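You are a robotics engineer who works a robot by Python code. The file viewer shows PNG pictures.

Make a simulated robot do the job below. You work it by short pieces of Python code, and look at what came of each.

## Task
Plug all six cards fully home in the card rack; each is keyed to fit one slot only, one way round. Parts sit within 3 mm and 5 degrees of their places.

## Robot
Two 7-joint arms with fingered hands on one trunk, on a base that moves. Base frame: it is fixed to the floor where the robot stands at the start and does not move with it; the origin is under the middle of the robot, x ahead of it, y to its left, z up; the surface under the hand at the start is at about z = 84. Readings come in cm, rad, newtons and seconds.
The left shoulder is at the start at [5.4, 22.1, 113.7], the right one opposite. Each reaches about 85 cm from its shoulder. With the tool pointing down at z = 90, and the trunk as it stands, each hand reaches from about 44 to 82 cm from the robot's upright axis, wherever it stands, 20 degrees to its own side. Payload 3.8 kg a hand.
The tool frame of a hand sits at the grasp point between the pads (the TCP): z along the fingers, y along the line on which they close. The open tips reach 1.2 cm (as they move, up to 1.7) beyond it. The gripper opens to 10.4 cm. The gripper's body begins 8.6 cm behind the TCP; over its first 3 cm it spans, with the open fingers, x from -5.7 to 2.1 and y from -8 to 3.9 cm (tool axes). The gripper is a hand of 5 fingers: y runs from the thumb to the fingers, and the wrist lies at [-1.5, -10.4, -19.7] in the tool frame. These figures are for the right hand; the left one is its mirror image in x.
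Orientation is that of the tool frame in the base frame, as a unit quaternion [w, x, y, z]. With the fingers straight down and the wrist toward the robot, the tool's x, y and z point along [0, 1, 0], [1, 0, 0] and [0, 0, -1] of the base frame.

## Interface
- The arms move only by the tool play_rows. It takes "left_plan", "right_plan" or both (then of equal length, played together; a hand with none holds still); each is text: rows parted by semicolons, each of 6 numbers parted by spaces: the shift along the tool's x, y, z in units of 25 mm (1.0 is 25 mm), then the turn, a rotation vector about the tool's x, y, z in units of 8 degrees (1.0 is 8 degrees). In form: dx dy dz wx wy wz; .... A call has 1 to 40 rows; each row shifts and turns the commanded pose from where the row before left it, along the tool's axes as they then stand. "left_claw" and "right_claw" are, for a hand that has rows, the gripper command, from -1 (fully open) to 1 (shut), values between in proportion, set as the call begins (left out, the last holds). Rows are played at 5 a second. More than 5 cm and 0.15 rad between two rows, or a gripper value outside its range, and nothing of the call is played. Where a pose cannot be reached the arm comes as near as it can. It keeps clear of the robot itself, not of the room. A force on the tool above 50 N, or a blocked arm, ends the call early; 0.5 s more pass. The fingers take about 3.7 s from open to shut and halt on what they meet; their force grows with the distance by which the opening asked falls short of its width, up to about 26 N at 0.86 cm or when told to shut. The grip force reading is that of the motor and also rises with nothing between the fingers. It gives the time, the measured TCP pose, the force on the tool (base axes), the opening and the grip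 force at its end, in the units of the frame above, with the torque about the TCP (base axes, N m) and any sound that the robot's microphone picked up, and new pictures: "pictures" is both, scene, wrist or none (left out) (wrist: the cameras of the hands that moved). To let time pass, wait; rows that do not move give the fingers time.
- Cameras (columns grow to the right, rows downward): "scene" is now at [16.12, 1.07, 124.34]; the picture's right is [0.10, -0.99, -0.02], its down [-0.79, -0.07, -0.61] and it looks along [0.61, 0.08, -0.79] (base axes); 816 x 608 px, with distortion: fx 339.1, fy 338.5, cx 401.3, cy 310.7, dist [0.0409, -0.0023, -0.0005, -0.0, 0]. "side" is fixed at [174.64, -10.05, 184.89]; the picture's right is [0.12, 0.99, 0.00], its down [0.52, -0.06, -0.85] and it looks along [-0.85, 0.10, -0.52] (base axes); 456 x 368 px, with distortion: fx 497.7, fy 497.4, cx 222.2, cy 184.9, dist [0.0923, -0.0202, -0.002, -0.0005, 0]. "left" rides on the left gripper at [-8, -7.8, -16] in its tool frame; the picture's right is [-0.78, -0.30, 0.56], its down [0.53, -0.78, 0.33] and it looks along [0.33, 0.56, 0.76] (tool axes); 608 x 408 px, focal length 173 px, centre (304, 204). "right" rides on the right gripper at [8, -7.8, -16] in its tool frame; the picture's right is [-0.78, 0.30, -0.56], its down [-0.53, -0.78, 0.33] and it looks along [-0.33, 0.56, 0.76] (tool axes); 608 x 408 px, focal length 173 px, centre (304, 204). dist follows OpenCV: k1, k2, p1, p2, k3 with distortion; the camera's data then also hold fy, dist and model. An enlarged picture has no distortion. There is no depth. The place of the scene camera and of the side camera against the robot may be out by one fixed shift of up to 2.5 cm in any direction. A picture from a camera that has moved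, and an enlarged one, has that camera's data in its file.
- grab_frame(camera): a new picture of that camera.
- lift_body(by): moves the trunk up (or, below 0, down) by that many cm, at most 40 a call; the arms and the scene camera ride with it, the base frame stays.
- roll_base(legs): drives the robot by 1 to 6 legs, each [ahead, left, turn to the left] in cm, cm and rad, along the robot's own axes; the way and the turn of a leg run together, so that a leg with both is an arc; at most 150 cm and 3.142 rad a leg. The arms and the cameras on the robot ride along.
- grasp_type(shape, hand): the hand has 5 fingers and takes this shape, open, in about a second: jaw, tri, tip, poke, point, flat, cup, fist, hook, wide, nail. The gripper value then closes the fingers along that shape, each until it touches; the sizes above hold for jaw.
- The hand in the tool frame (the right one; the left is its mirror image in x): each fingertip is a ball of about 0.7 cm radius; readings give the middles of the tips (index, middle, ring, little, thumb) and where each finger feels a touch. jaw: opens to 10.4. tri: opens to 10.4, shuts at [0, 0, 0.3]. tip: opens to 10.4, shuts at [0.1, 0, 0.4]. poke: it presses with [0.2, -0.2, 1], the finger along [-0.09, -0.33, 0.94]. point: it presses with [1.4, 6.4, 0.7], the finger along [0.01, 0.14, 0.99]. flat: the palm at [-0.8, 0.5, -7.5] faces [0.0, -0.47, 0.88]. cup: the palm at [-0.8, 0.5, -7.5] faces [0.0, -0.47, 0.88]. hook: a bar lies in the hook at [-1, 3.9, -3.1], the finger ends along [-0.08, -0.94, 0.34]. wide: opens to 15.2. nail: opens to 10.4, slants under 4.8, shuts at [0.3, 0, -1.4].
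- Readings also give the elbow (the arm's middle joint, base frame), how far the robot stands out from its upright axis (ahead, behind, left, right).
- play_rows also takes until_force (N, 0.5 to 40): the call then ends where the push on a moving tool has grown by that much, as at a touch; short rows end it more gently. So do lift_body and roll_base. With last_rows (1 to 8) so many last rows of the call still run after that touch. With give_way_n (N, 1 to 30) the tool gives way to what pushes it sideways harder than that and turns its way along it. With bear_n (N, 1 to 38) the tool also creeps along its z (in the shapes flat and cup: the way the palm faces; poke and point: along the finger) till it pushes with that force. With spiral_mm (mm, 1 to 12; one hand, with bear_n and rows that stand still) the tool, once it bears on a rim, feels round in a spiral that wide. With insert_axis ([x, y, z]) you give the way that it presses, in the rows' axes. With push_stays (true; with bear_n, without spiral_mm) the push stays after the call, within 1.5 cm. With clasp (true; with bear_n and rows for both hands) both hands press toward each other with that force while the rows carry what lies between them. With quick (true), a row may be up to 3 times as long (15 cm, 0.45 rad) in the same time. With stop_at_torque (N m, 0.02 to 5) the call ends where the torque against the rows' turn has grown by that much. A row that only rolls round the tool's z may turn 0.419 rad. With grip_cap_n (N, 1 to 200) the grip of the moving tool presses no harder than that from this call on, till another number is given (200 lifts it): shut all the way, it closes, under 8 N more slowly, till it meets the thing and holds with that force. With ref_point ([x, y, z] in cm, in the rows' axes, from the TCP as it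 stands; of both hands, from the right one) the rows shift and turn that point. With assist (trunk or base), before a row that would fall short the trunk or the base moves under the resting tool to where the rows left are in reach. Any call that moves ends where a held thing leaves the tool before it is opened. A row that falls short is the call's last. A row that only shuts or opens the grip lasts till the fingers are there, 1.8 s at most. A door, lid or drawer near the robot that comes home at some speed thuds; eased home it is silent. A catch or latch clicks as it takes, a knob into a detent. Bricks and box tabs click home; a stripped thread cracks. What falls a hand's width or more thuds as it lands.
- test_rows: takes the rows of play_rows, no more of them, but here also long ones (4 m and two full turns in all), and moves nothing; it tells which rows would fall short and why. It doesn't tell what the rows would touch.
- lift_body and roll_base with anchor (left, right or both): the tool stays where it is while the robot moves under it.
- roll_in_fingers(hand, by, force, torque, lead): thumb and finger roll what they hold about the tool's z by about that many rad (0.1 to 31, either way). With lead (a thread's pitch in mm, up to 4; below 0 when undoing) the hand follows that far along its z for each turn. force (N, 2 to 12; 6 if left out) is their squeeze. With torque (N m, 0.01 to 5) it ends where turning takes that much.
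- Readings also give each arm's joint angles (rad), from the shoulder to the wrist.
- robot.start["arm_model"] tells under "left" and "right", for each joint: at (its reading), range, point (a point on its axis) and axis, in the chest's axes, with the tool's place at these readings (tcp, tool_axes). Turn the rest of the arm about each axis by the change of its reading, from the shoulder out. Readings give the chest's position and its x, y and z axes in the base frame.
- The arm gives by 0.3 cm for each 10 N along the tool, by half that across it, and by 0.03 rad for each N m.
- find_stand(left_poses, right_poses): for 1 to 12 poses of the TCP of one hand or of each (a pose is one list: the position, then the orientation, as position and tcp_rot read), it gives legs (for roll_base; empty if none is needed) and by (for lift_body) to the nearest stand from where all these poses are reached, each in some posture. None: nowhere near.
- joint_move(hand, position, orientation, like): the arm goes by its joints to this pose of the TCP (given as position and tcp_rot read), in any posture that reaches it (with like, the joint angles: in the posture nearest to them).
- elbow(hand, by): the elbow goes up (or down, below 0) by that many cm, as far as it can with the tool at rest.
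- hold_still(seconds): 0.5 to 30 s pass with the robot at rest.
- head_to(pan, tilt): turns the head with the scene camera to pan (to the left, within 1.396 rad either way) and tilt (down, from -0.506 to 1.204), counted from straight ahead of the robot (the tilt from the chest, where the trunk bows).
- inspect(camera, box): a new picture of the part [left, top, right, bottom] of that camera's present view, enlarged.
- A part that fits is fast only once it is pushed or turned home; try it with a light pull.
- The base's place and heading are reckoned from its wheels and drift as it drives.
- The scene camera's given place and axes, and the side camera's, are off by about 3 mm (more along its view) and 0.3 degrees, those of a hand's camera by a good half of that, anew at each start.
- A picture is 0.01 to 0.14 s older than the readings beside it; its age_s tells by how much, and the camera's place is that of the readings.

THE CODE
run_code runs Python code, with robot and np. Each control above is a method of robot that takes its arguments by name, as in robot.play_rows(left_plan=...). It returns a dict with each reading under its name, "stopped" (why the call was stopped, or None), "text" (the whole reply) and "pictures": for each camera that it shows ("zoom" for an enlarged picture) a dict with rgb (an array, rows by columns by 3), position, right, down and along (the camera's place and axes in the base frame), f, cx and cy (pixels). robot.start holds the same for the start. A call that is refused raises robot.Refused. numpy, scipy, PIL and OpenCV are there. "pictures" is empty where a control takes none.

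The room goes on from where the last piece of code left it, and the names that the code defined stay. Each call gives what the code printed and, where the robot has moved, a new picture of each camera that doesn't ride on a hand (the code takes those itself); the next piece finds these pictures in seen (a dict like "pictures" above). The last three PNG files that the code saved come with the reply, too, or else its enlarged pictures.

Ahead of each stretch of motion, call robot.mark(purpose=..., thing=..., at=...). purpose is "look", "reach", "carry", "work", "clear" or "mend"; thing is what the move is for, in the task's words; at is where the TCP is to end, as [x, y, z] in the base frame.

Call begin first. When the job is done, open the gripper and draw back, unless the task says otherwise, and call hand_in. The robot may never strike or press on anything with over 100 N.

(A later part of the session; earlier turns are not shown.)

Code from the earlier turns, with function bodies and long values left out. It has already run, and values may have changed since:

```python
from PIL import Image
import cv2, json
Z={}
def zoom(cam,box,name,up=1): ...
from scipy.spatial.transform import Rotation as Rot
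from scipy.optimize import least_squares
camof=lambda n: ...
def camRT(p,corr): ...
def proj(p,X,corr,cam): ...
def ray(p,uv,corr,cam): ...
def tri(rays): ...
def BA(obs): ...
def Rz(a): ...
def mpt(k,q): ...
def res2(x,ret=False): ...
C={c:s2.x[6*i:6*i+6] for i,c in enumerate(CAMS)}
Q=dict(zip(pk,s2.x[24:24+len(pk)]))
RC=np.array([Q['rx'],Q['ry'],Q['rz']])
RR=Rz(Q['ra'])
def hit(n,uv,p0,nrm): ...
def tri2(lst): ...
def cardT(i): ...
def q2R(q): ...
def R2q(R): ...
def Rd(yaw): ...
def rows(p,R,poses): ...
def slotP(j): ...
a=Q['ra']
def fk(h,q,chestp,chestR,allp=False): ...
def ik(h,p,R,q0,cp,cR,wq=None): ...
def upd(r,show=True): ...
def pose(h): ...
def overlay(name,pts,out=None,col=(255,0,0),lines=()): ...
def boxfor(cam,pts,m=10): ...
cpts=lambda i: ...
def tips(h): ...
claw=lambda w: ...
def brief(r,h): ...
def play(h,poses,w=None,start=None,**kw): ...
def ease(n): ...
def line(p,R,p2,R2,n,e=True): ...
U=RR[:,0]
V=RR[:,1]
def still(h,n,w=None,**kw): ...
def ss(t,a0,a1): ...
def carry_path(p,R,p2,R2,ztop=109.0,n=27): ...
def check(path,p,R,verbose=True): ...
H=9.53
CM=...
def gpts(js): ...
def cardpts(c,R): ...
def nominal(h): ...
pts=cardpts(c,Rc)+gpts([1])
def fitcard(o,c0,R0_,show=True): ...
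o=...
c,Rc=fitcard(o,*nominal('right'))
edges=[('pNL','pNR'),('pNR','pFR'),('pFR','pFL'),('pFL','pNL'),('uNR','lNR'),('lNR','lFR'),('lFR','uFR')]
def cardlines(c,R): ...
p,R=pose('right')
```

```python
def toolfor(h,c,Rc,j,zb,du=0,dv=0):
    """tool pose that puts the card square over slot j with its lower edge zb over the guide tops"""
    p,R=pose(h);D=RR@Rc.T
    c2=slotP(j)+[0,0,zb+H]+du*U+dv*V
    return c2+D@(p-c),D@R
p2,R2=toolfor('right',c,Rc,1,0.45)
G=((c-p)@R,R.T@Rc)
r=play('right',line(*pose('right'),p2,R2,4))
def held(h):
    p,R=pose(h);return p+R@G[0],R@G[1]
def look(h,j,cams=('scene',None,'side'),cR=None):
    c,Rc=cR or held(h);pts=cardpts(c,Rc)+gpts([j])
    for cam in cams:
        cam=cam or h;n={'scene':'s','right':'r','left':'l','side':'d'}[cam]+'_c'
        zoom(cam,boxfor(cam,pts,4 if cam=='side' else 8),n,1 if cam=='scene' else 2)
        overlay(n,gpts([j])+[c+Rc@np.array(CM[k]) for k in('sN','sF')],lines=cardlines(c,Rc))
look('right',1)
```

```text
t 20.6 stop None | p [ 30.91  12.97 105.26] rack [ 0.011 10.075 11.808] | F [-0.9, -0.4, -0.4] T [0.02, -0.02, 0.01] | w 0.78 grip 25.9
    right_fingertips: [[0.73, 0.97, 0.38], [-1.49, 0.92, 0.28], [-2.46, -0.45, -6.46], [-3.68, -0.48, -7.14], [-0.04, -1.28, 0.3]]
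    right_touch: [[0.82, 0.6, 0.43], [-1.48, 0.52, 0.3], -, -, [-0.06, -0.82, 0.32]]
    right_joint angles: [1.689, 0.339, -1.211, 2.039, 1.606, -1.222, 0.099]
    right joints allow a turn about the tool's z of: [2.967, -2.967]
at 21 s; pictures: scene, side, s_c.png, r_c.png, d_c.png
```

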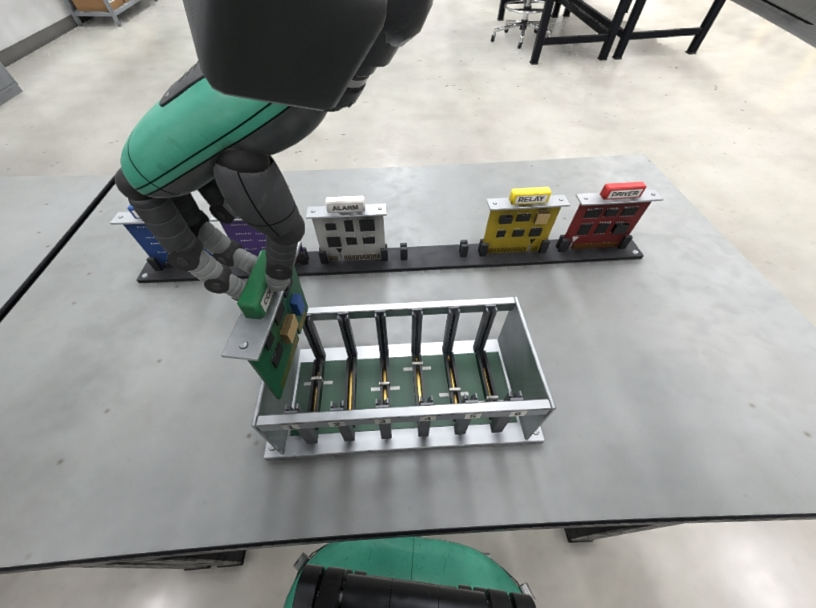

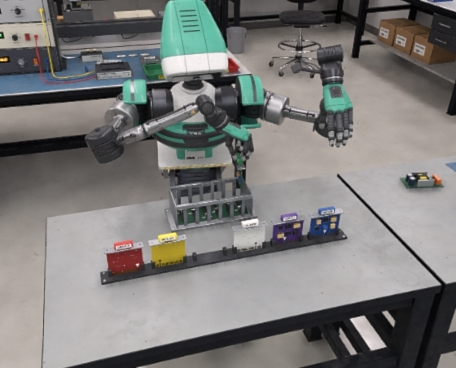

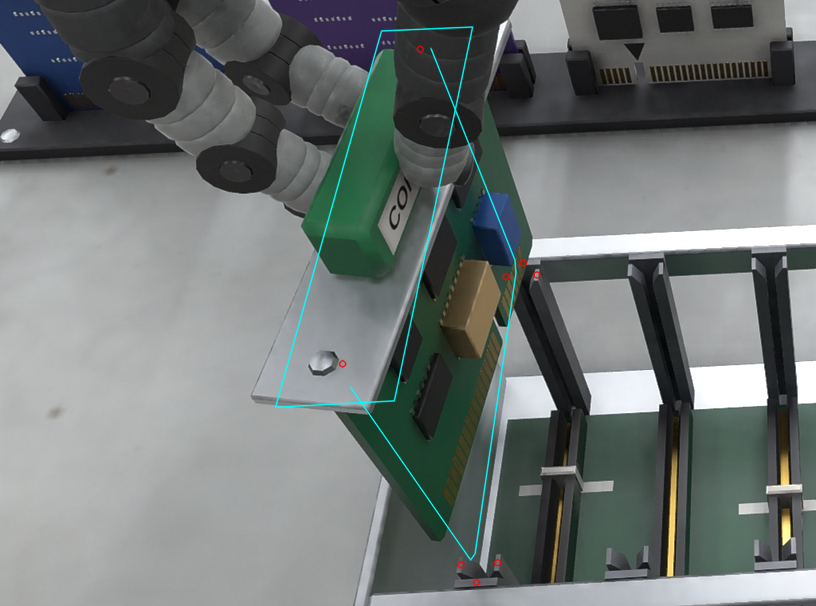

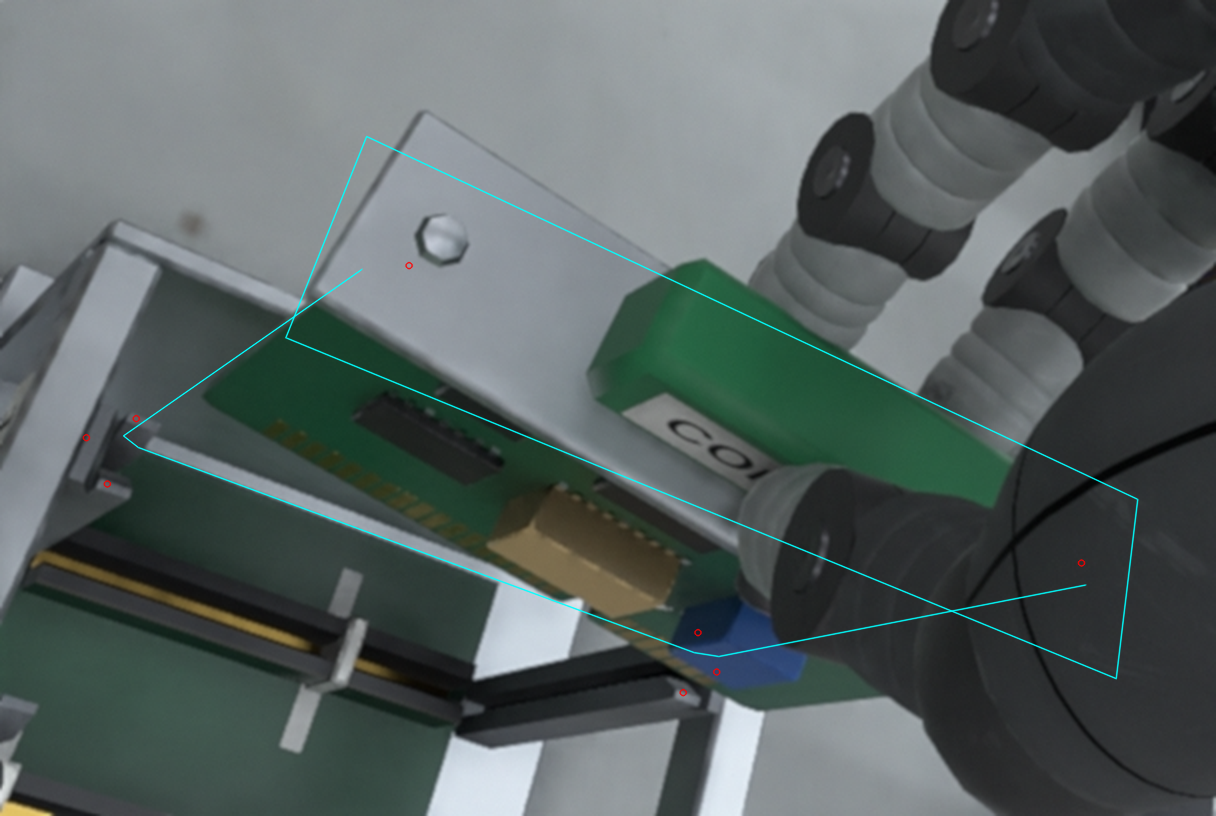

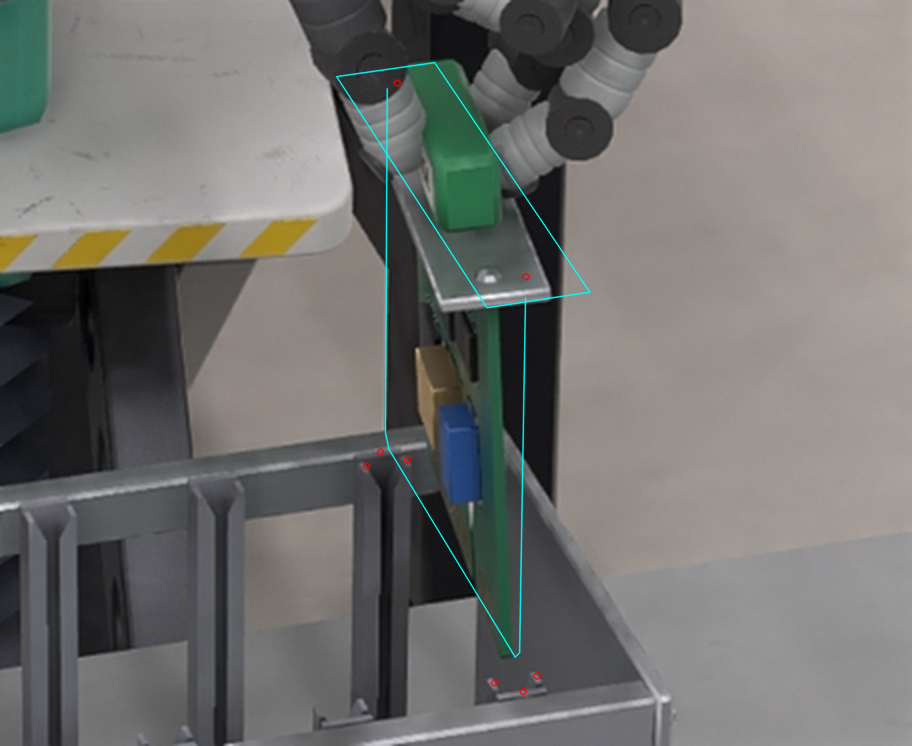

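```python
for k in range(2):
    r=upd(robot.hold_still(seconds=0.5),False);brief(r,'right')
```

```text
t 21.1 stop None | p [ 30.9   12.97 105.27] rack [ 0.001 10.076 11.818] | F [0.4, -0.6, -1.3] T [0.02, -0.03, -0.01] | w 0.8 grip 26.3
    right_mean force: [0.01, 0.06, -0.74]
    right_fingertips: [[0.5, 1.12, 0.48], [-1.47, 0.83, 0.33], [-2.46, -0.45, -6.46], [-3.68, -0.48, -7.14], [-0.04, -1.28, 0.3]]
    right_touch: [[0.42, 0.71, 0.46], [-1.39, 0.33, 0.3], -, -, [-0.15, -0.77, 0.4]]
    right_joint angles: [1.689, 0.339, -1.211, 2.039, 1.607, -1.222, 0.098]
t 21.6 stop None | p [ 30.9   12.98 105.27] rack [ 0.003 10.086 11.818] | F [0.0, 0.1, -1.1] T [0.01, 0.0, 0.0] | w 0.8 grip 25.9
    right_mean force: [-0.42, -0.11, -0.92]
    right_fingertips: [[0.32, 1.07, 0.42], [-1.47, 0.83, 0.33], [-2.46, -0.45, -6.46], [-3.68, -0.48, -7.14], [-0.17, -1.21, 0.3]]
    right_touch: [[0.23, 0.61, 0.45], [-1.41, 0.4, 0.27], -, -, [-0.15, -0.8, 0.32]]
    right_joint angles: [1.689, 0.339, -1.211, 2.039, 1.607, -1.222, 0.098]
at 22 s; pictures: scene, side
```

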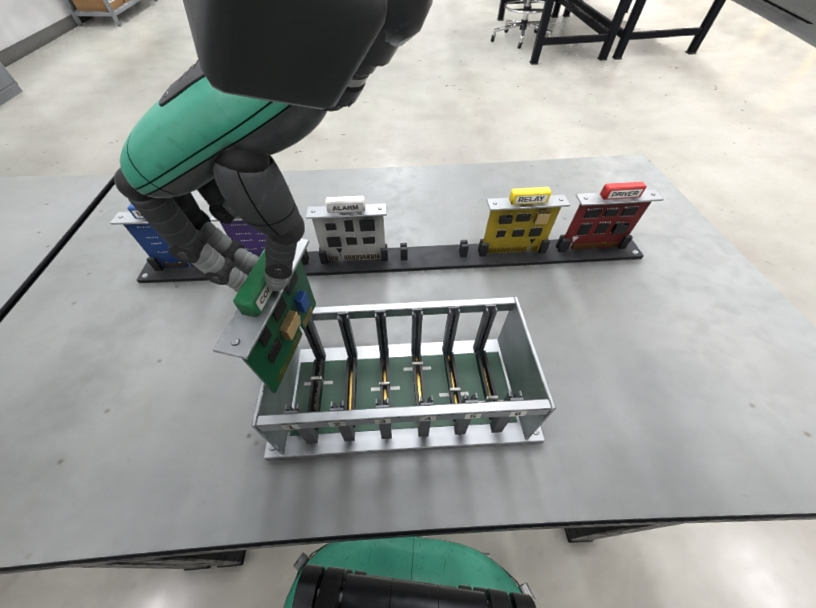

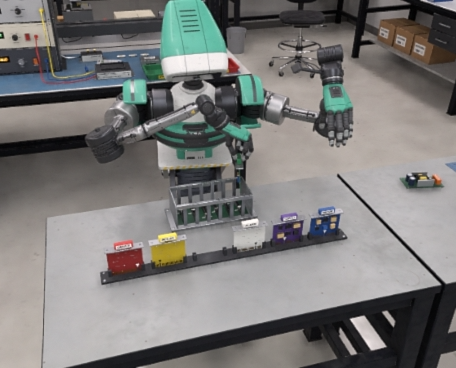

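```python
robot.mark(purpose='mend',thing='CONTROL card',at=[float(v) for v in pose('right')[0]])
r=still('right',3,0,grip_cap_n=10)
zoom('right',[200,150,380,290],'r_1',2)
r=upd(robot.hold_still(seconds=0.8),False);brief(r,'right')
zoom('right',[200,150,380,290],'r_2',2)
```

```text
t 22.8 stop None | p [ 30.9   12.98 105.27] rack [ 0.003 10.086 11.818] | F [0.1, -0.8, -1.2] T [0.0, 0.0, -0.02] | w 0.8 grip 10.2
    right_mean force: [-0.01, -0.31, -0.85]
    right_fingertips: [[0.78, 0.95, 0.31], [-0.85, 1.33, 0.52], [-2.46, -0.45, -6.46], [-3.68, -0.48, -7.14], [-0.44, -1.39, 0.31]]
    right_touch: [[0.78, 0.42, 0.24], [-0.87, 0.74, 0.51], -, -, [-0.28, -0.73, 0.35]]
    right_joint angles: [1.689, 0.339, -1.211, 2.039, 1.607, -1.222, 0.098]
    right joints allow a turn about the tool's z of: [2.967, -2.967]
t 23.6 stop None | p [ 30.9   12.97 105.27] rack [ 0.001 10.076 11.818] | F [0.2, -0.5, -0.8] T [0.01, -0.02, 0.03] | w 0.75 grip 10.6
    right_mean force: [0.06, 0.1, -0.64]
    right_fingertips: [[0.79, 0.94, 0.44], [-0.88, 1.17, 0.53], [-2.46, -0.45, -6.46], [-3.68, -0.48, -7.14], [-0.26, -1.36, 0.28]]
    right_touch: [[0.83, 0.45, 0.42], [-0.88, 0.72, 0.36], -, -, [-0.25, -0.83, 0.24]]
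    right_joint angles: [1.689, 0.339, -1.211, 2.039, 1.607, -1.222, 0.098]
at 24 s; pictures: scene, side, r_1.png, r_2.png
```

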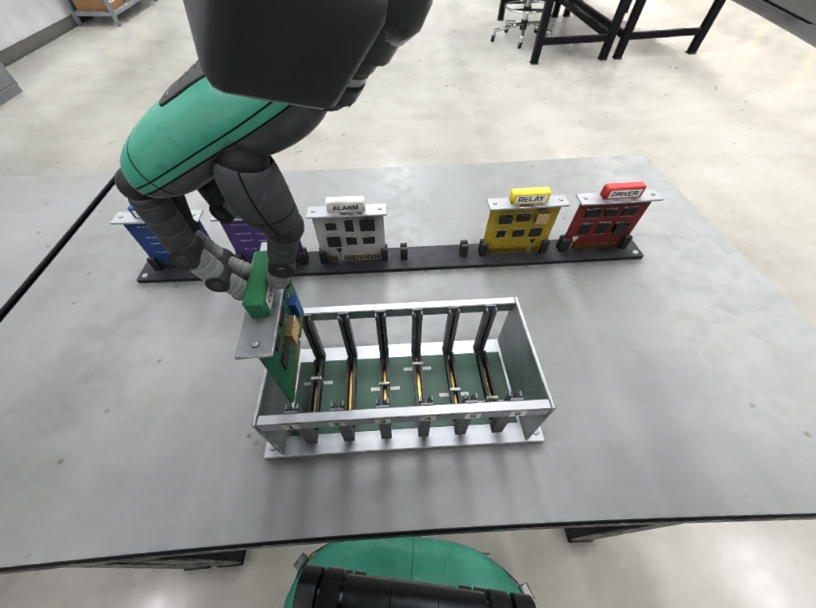

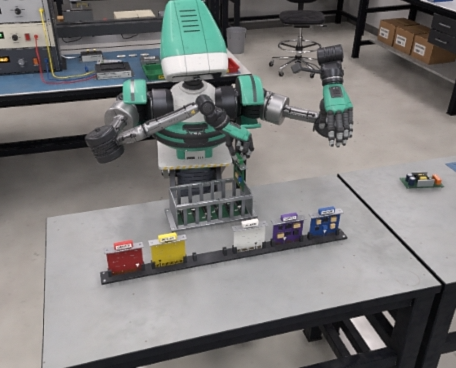

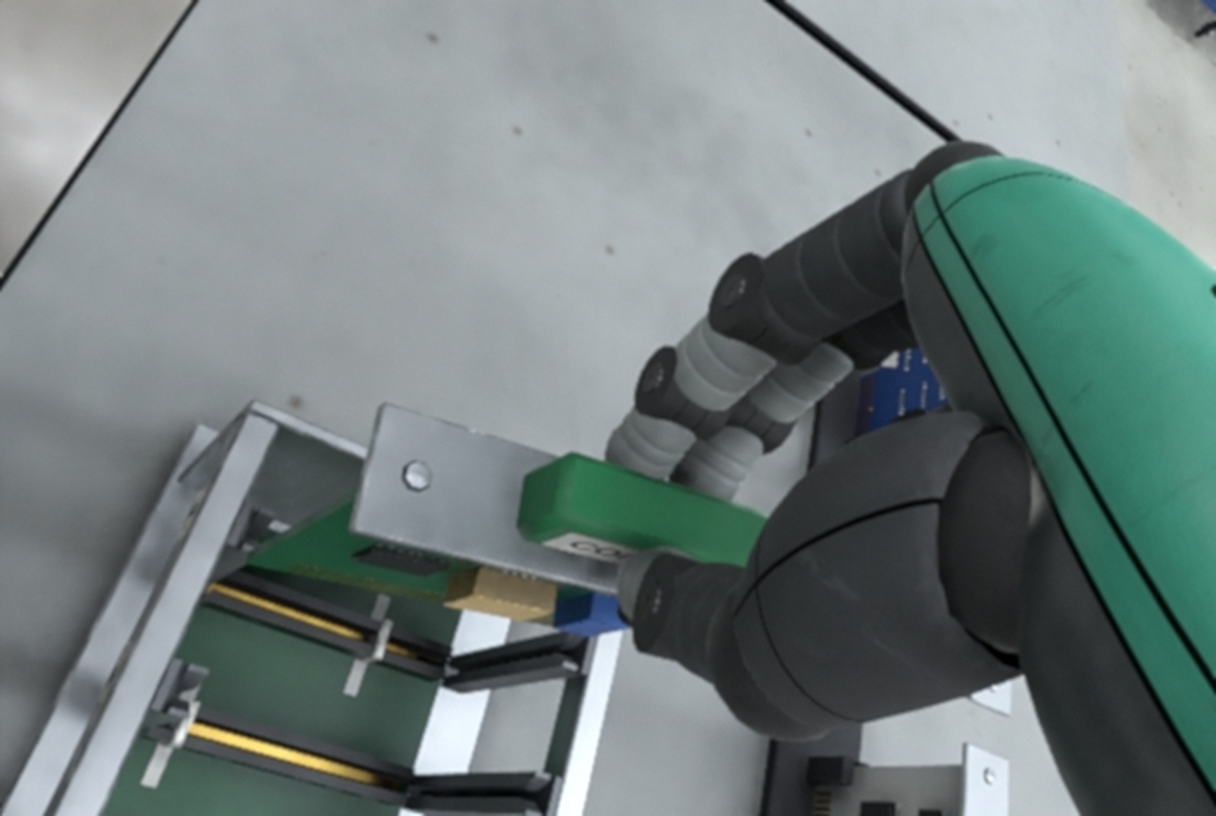

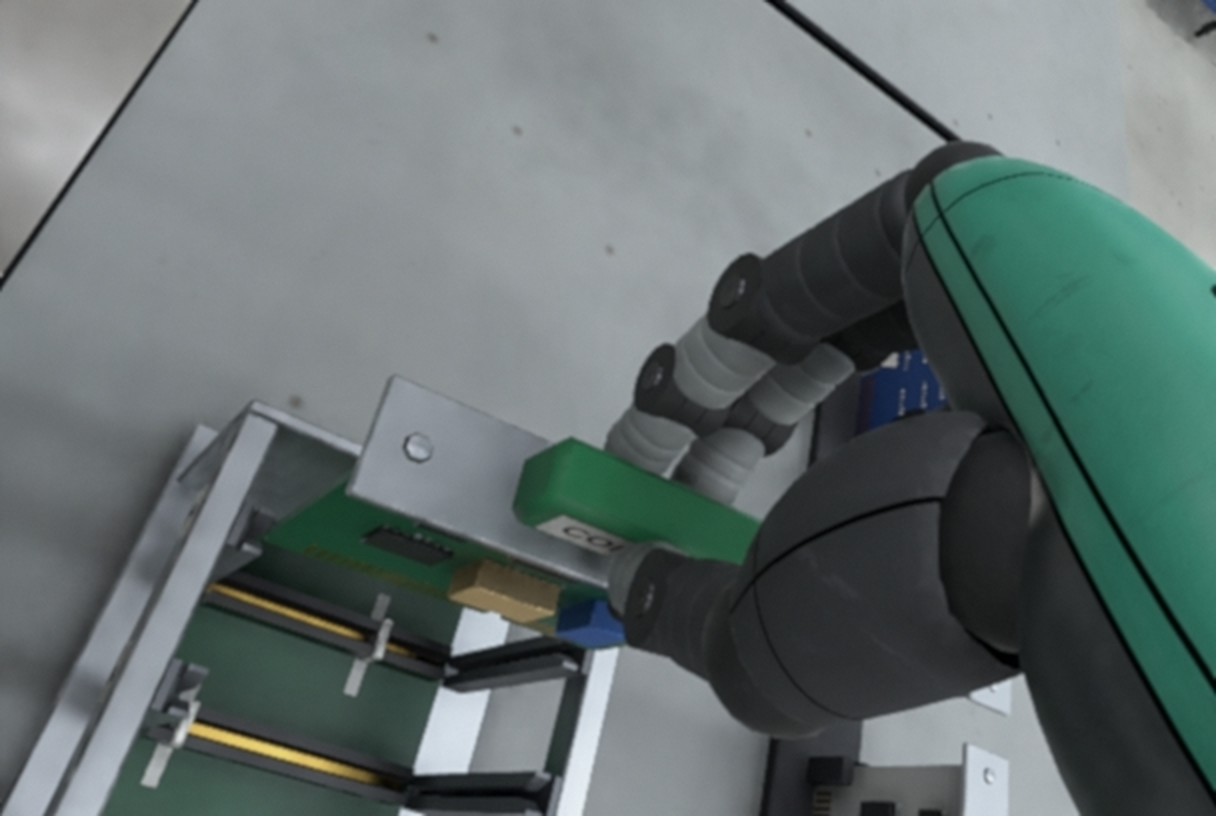

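```python
ims=[Z['r_1']['rgb'],Z['r_2']['rgb']]
zoom('right',[200,150,380,290],'r_3',2);ims.append(Z['r_3']['rgb'])
for k in range(3):
    r=upd(robot.hold_still(seconds=0.6),False);brief(r,'right')
    zoom('right',[200,150,380,290],'r_3',2);ims.append(Z['r_3']['rgb'])
tp=ims[1][425:471,395:441]
for im in ims: print(cv2.minMaxLoc(cv2.matchTemplate(im,tp,cv2.TM_CCOEFF_NORMED))[1::2])
Image.fromarray(np.vstack([np.hstack([im[330:700,200:820] for im in ims[i:i+2]]) for i in (0,2,4)])).save('seq.png')
```

```text
t 24.2 stop None | p [ 30.9   12.98 105.27] rack [ 0.003 10.086 11.818] | F [0.3, 0.9, -0.7] T [-0.04, 0.01, 0.03] | w 0.76 grip 10.1
    right_mean force: [-0.31, -0.21, -0.95]
    right_fingertips: [[0.79, 0.94, 0.44], [-0.91, 1.21, 0.34], [-2.46, -0.45, -6.46], [-3.68, -0.48, -7.14], [-0.19, -1.31, 0.26]]
    right_touch: [[0.75, 0.55, 0.44], [-0.93, 0.63, 0.39], -, -, [-0.14, -0.79, 0.32]]
    right_joint angles: [1.689, 0.339, -1.211, 2.039, 1.607, -1.222, 0.098]
t 24.8 stop None | p [ 30.9   12.98 105.27] rack [ 0.003 10.086 11.818] | F [0.4, 1.2, -0.5] T [-0.01, 0.0, -0.03] | w 0.76 grip 10.5
    right_mean force: [0.24, 0.44, -0.65]
    right_fingertips: [[0.85, 0.99, 0.36], [-0.91, 1.21, 0.34], [-2.46, -0.45, -6.46], [-3.68, -0.48, -7.14], [-0.07, -1.29, 0.31]]
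    right_touch: [[0.83, 0.59, 0.34], [-0.9, 0.63, 0.39], -, -, [-0.01, -0.8, 0.29]]
    right_joint angles: [1.689, 0.339, -1.211, 2.039, 1.607, -1.222, 0.098]
t 25.4 stop None | p [ 30.9   12.98 105.27] rack [ 0.003 10.086 11.818] | F [1.0, -0.6, -0.7] T [0.0, -0.05, 0.02] | w 0.76 grip 9.7
    right_mean force: [-0.29, -0.25, -0.83]
    right_fingertips: [[0.85, 0.99, 0.36], [-0.9, 1.07, 0.3], [-2.46, -0.45, -6.46], [-3.68, -0.48, -7.14], [-0.07, -1.29, 0.31]]
    right_touch: [[0.79, 0.63, 0.48], [-0.91, 0.62, 0.44], -, -, [-0.02, -0.69, 0.23]]
    right_joint angles: [1.689, 0.339, -1.211, 2.039, 1.607, -1.222, 0.098]
(0.9243072867393494, (394, 454))
(0.9999979734420776, (395, 425))
(0.9980107545852661, (395, 425))
(0.940192461013794, (396, 413))
(0.9642306566238403, (397, 408))
(0.9324036240577698, (399, 400))
at 25 s; pictures: scene, side, r_3.png, seq.png
```

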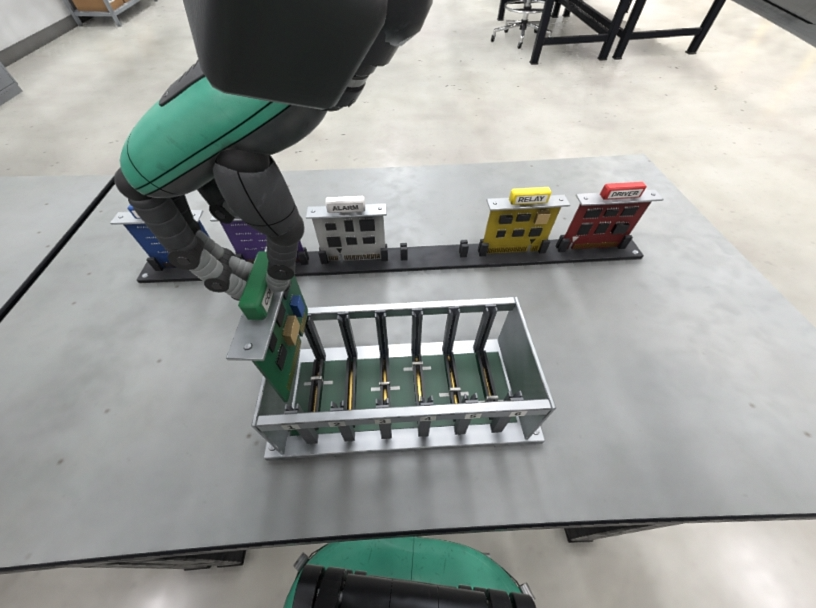

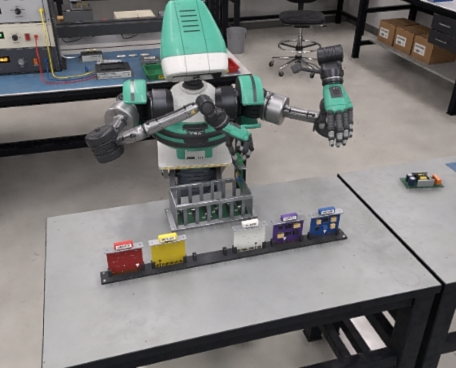

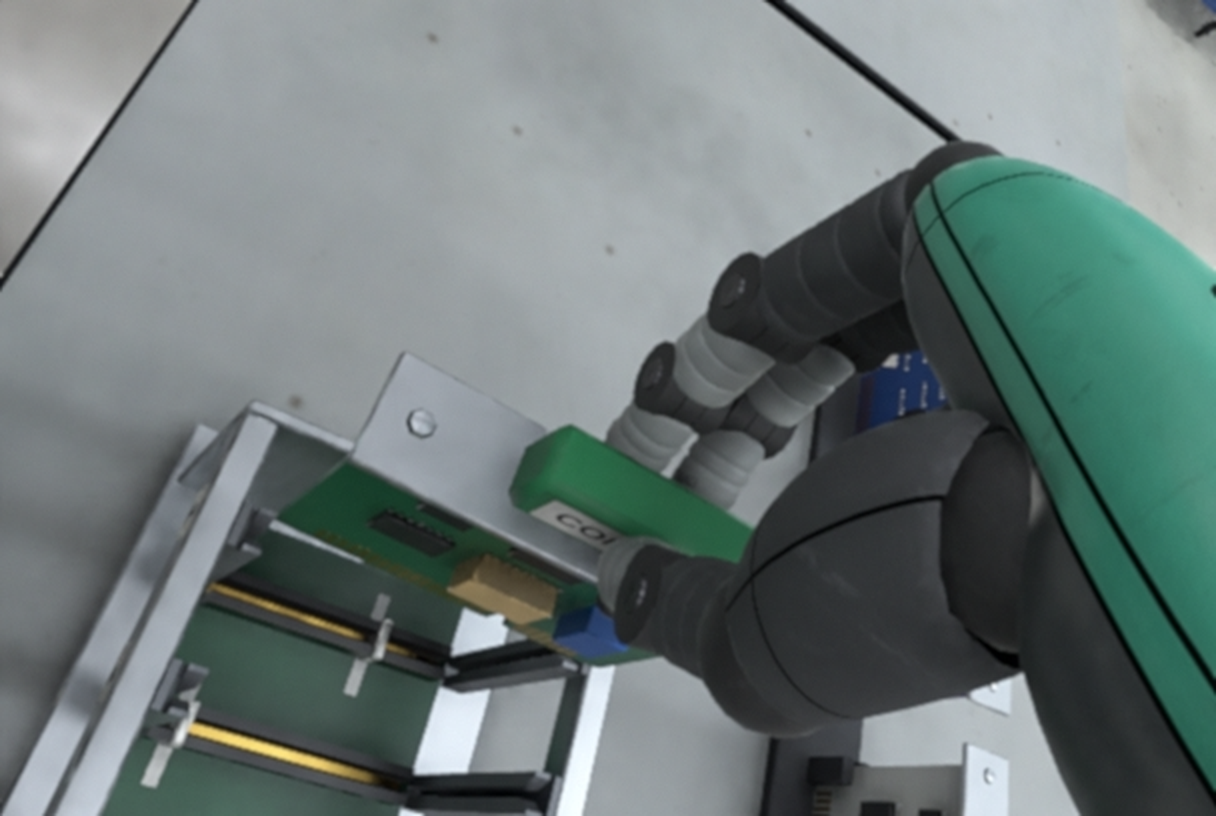

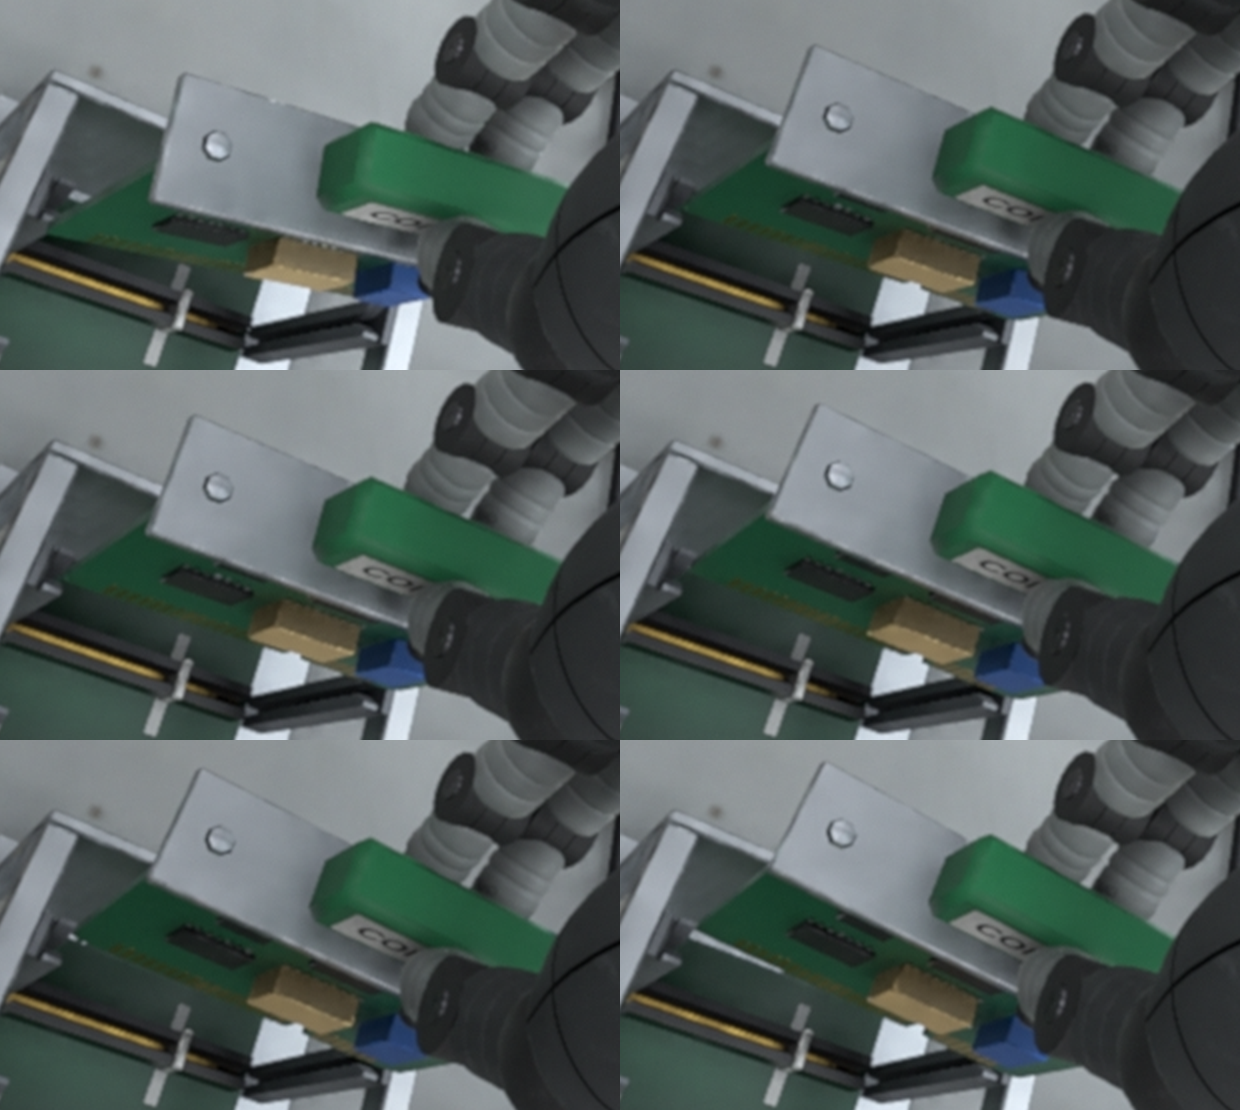

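```python
for k in range(2):
    r=upd(robot.hold_still(seconds=1.0),False);brief(r,'right')
    zoom('right',[200,150,380,290],'r_3',2);ims.append(Z['r_3']['rgb'])
    print(cv2.minMaxLoc(cv2.matchTemplate(ims[-1],tp,cv2.TM_CCOEFF_NORMED))[1::2])
def look(h,j,cams=('scene',None,'side'),cR=None,draw=False):
    c,Rc=cR or held(h);pts=cardpts(c,Rc)+gpts([j])
    for cam in cams:
        cam=cam or h;n={'scene':'s','right':'r','left':'l','side':'d'}[cam]+'_c'
        zoom(cam,boxfor(cam,pts,4 if cam=='side' else 10),n,1 if cam=='scene' else 2)
        overlay(n,gpts([j]),lines=cardlines(c,Rc) if draw else ())
look('right',1)
```

```text
t 26.4 stop None | p [ 30.9   12.98 105.27] rack [ 0.003 10.086 11.818] | F [-0.4, 0.6, -0.2] T [0.01, -0.03, 0.0] | w 0.76 grip 10.2
    right_mean force: [-0.01, -0.04, -0.9]
    right_fingertips: [[0.85, 0.99, 0.36], [-0.9, 1.07, 0.3], [-2.46, -0.45, -6.46], [-3.68, -0.48, -7.14], [-0.07, -1.29, 0.31]]
    right_touch: [[0.8, 0.58, 0.45], [-0.93, 0.66, 0.32], -, -, [-0.03, -0.81, 0.25]]
    right_joint angles: [1.689, 0.339, -1.211, 2.039, 1.607, -1.222, 0.098]
(0.9343122839927673, (399, 400))
t 27.4 stop None | p [ 30.9   12.98 105.27] rack [ 0.003 10.086 11.818] | F [0.9, -0.5, -1.4] T [0.03, 0.01, 0.04] | w 0.76 grip 9.8
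    right_mean force: [0.28, 0.22, -0.66]
    right_fingertips: [[0.87, 1.07, 0.39], [-0.9, 1.07, 0.3], [-2.46, -0.45, -6.46], [-3.68, -0.48, -7.14], [0.11, -1.28, 0.31]]
    right_touch: [[0.95, 0.62, 0.41], [-0.96, 0.71, 0.4], -, -, [0.0, -0.79, 0.27]]
    right_joint angles: [1.689, 0.339, -1.211, 2.039, 1.607, -1.222, 0.098]
(0.9519132971763611, (402, 389))
at 27 s; pictures: scene, side, s_c.png, r_c.png, d_c.png
```

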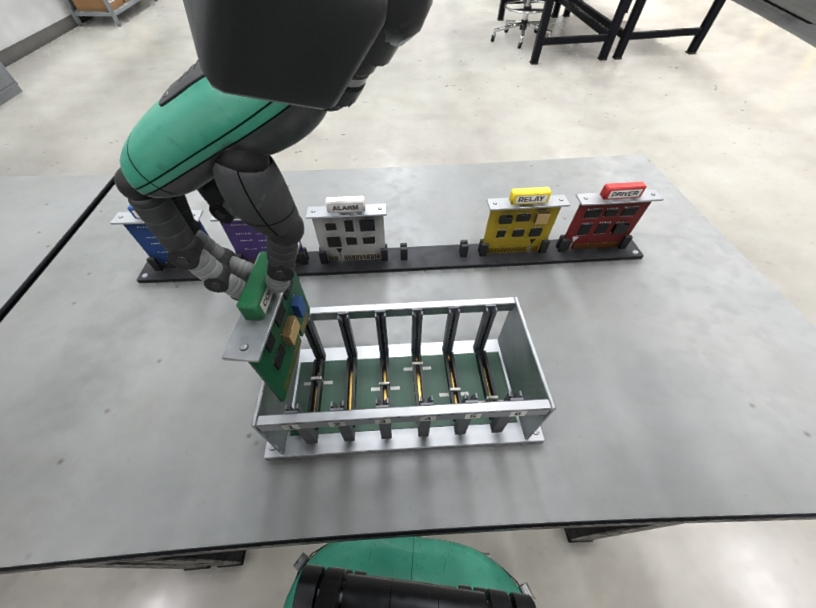

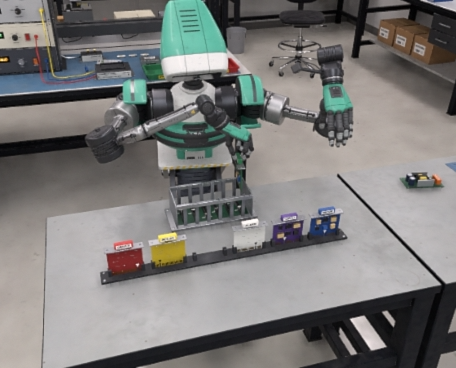

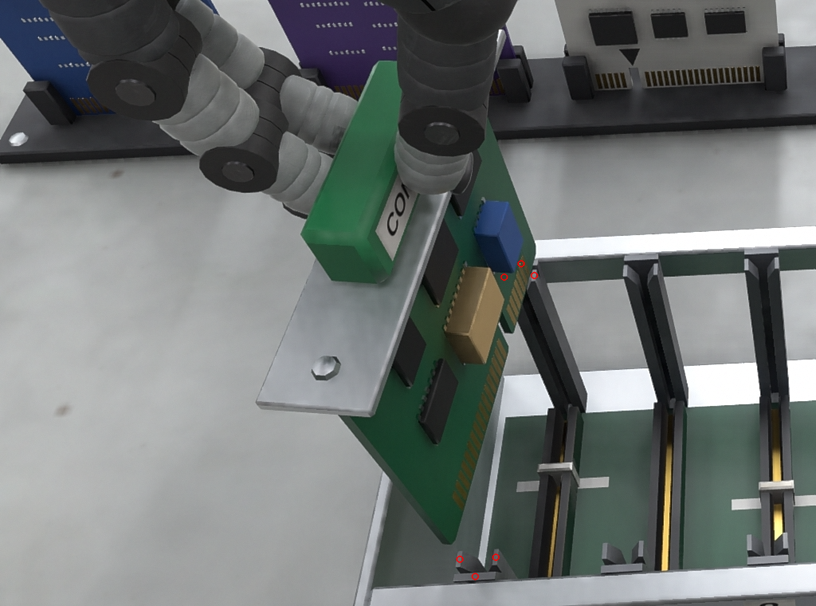

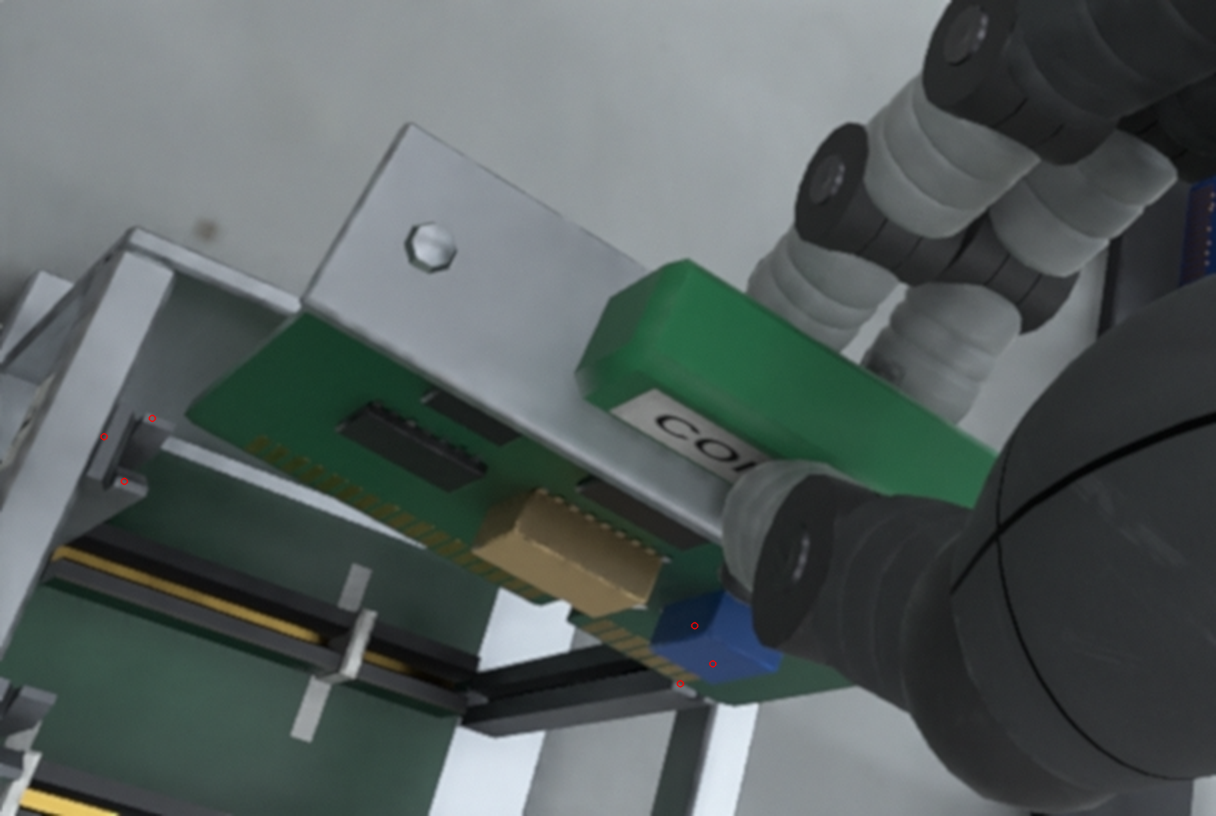

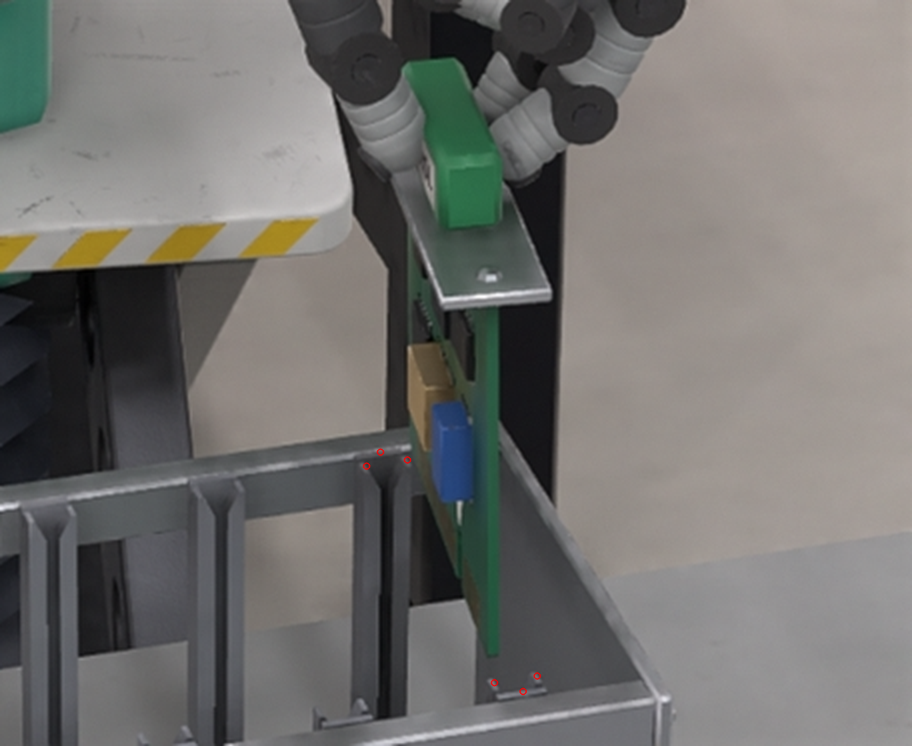

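```python
o={'r_c':{'sN':(430,246),'pNL':(409,123),'pNR':(304,299),'uNR':(188,415),'uFR':(737,704)},
   's_c':{'sN':(326,367),'pNL':(257,402),'pNR':(373,410),'uNL':(444,543),'uNR':(453,544),'uFR':(535,246)},
   'd_c':{'sF':(490,274),'pFL':(551,290),'pFR':(442,298),'uFR':(488,655),'uFL':(498,654)}}
og={'r_c':{'gN1R':(127,484),'gN1L':(154,421)},'s_c':{'gN1B':(475,577),'gN1L':(459,559),'gN1R':(496,556),'gN2B':(623,568),'gF2B':(641,258),'gF3B':(762,251)},'d_c':{'gF1B':(521,694),'gF2B':(341,723),'gF1L':(538,679),'gF1R':(492,686)}}
def fitcard2(o,og,c0,R0_,geo=False):
    ns=list(o)
    def f(x):
        R=Rot.from_rotvec(x[3:6]).as_matrix()@R0_;r=[];pri=[]
        for i,n in enumerate(ns):
            dc=x[8+6*i:14+6*i];cc=C[camof(n)]+dc
            for k,uv in o[n].items():
                v=np.array(CM[k],float)
                if k[0] in 'ul': v=v+[np.sign(v[0])*x[6],0,-x[7]]
                r.append((proj(Z[n],c0+x[:3]+R@v,cc,camof(n))-uv)/1.5)
            for k,uv in og.get(n,{}).items(): r.append((proj(Z[n],mpt(k,Q),cc,camof(n))-uv)/1.5)
            pri+=[dc[:3]/.08,dc[3:]/(.002 if n[0]!='d' else .0003)]
        return np.concatenate(r+pri+[x[6:8]/(.2 if geo else .002)])
    s=least_squares(f,np.zeros(8+6*len(ns)),loss='soft_l1',x_scale='jac')
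    c=c0+s.x[:3];R=Rot.from_rotvec(s.x[3:6]).as_matrix()@R0_
    lab=[(n,k) for n in ns for k in list(o[n])+list(og.get(n,{}))]
    e=(s.fun[:2*len(lab)]*1.5).reshape(-1,2)
    print('rms',e.std().round(2),[(l,ee.round(1)) for l,ee in zip(lab,e) if abs(ee).max()>2.5],'geo',s.x[6:8])
    for i,n in enumerate(ns): print(n,s.x[8+6*i:11+6*i],np.degrees(s.x[11+6*i:14+6*i]))
    print('plate',(c-RC)@RR,'rot deg',np.degrees(Rot.from_matrix(RR.T@R).as_rotvec()))
    print('bottom N',(c+R@[-5,0,-H]-RC)@RR,'F',(c+R@[5,0,-H]-RC)@RR)
    return c,R
c,Rc=fitcard2(o,og,*nominal('right'),geo=True)
p,R=pose('right');print('in tool',(c-p)@R,np.degrees(Rot.from_matrix(nominal('right')[1].T@Rc).as_rotvec()))
```

```text
rms 1.39 [(('r_c', 'pNL'), array([-2.6, -0.1])), (('r_c', 'uNR'), array([-2.9,  0.8])), (('s_c', 'pNR'), array([-3.1,  0. ])), (('d_c', 'gF2B'), array([ 5.6, -1.3])), (('d_c', 'gF1L'), array([-3. , -0.1]))] geo [ 0.014 -0.08 ]
r_c [-0.027 -0.064  0.019] [-0.016 -0.066 -0.034]
s_c [0.014 0.015 0.005] [0.015 0.009 0.038]
d_c [-0.033  0.03   0.039] [ 0.007  0.004 -0.002]
plate [-0.068  9.989 10.033] rot deg [ 0.843 -2.659 -7.298]
bottom N [-4.573 10.737  0.287] F [5.336 9.464 0.741]
in tool [ 0.114 -0.165  1.779] [-0.923 -0.854 -0.513]
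at 27 s; pictures: none, as the robot has not moved
```

```python
robot.mark(purpose='carry',thing='CONTROL card',at=[float(v) for v in np.r_[slotP(1)[:2],96.9]])
G=((c-p)@R,R.T@Rc)
p2,R2=toolfor('right',c,Rc,1,0.45)
path=line(p,R,p2,R2,3)+line(p2,R2,p2-[0,0,2.4],R2,5,e=False)
r=play('right',path,until_force=4)
look('right',1,draw=True)
```

```text
t 29.4 stop None | p [ 31.09  12.99 102.71] rack [ 0.192 10.066  9.258] | F [-0.7, 0.5, -1.5] T [-0.01, 0.02, 0.01] | w 0.76 grip 9.8
    right_fingertips: [[0.87, 1.07, 0.39], [-0.9, 1.07, 0.3], [-2.46, -0.45, -6.46], [-3.68, -0.48, -7.14], [0.03, -1.27, 0.32]]
    right_touch: [[0.9, 0.6, 0.46], [-0.87, 0.61, 0.38], -, -, [0.02, -0.66, 0.22]]
    right_joint angles: [1.621, 0.316, -1.229, 1.981, 1.663, -1.236, -0.073]
    right joints allow a turn about the tool's z of: [3.142, -2.793]
at 29 s; pictures: scene, side, s_c.png, r_c.png, d_c.png
```

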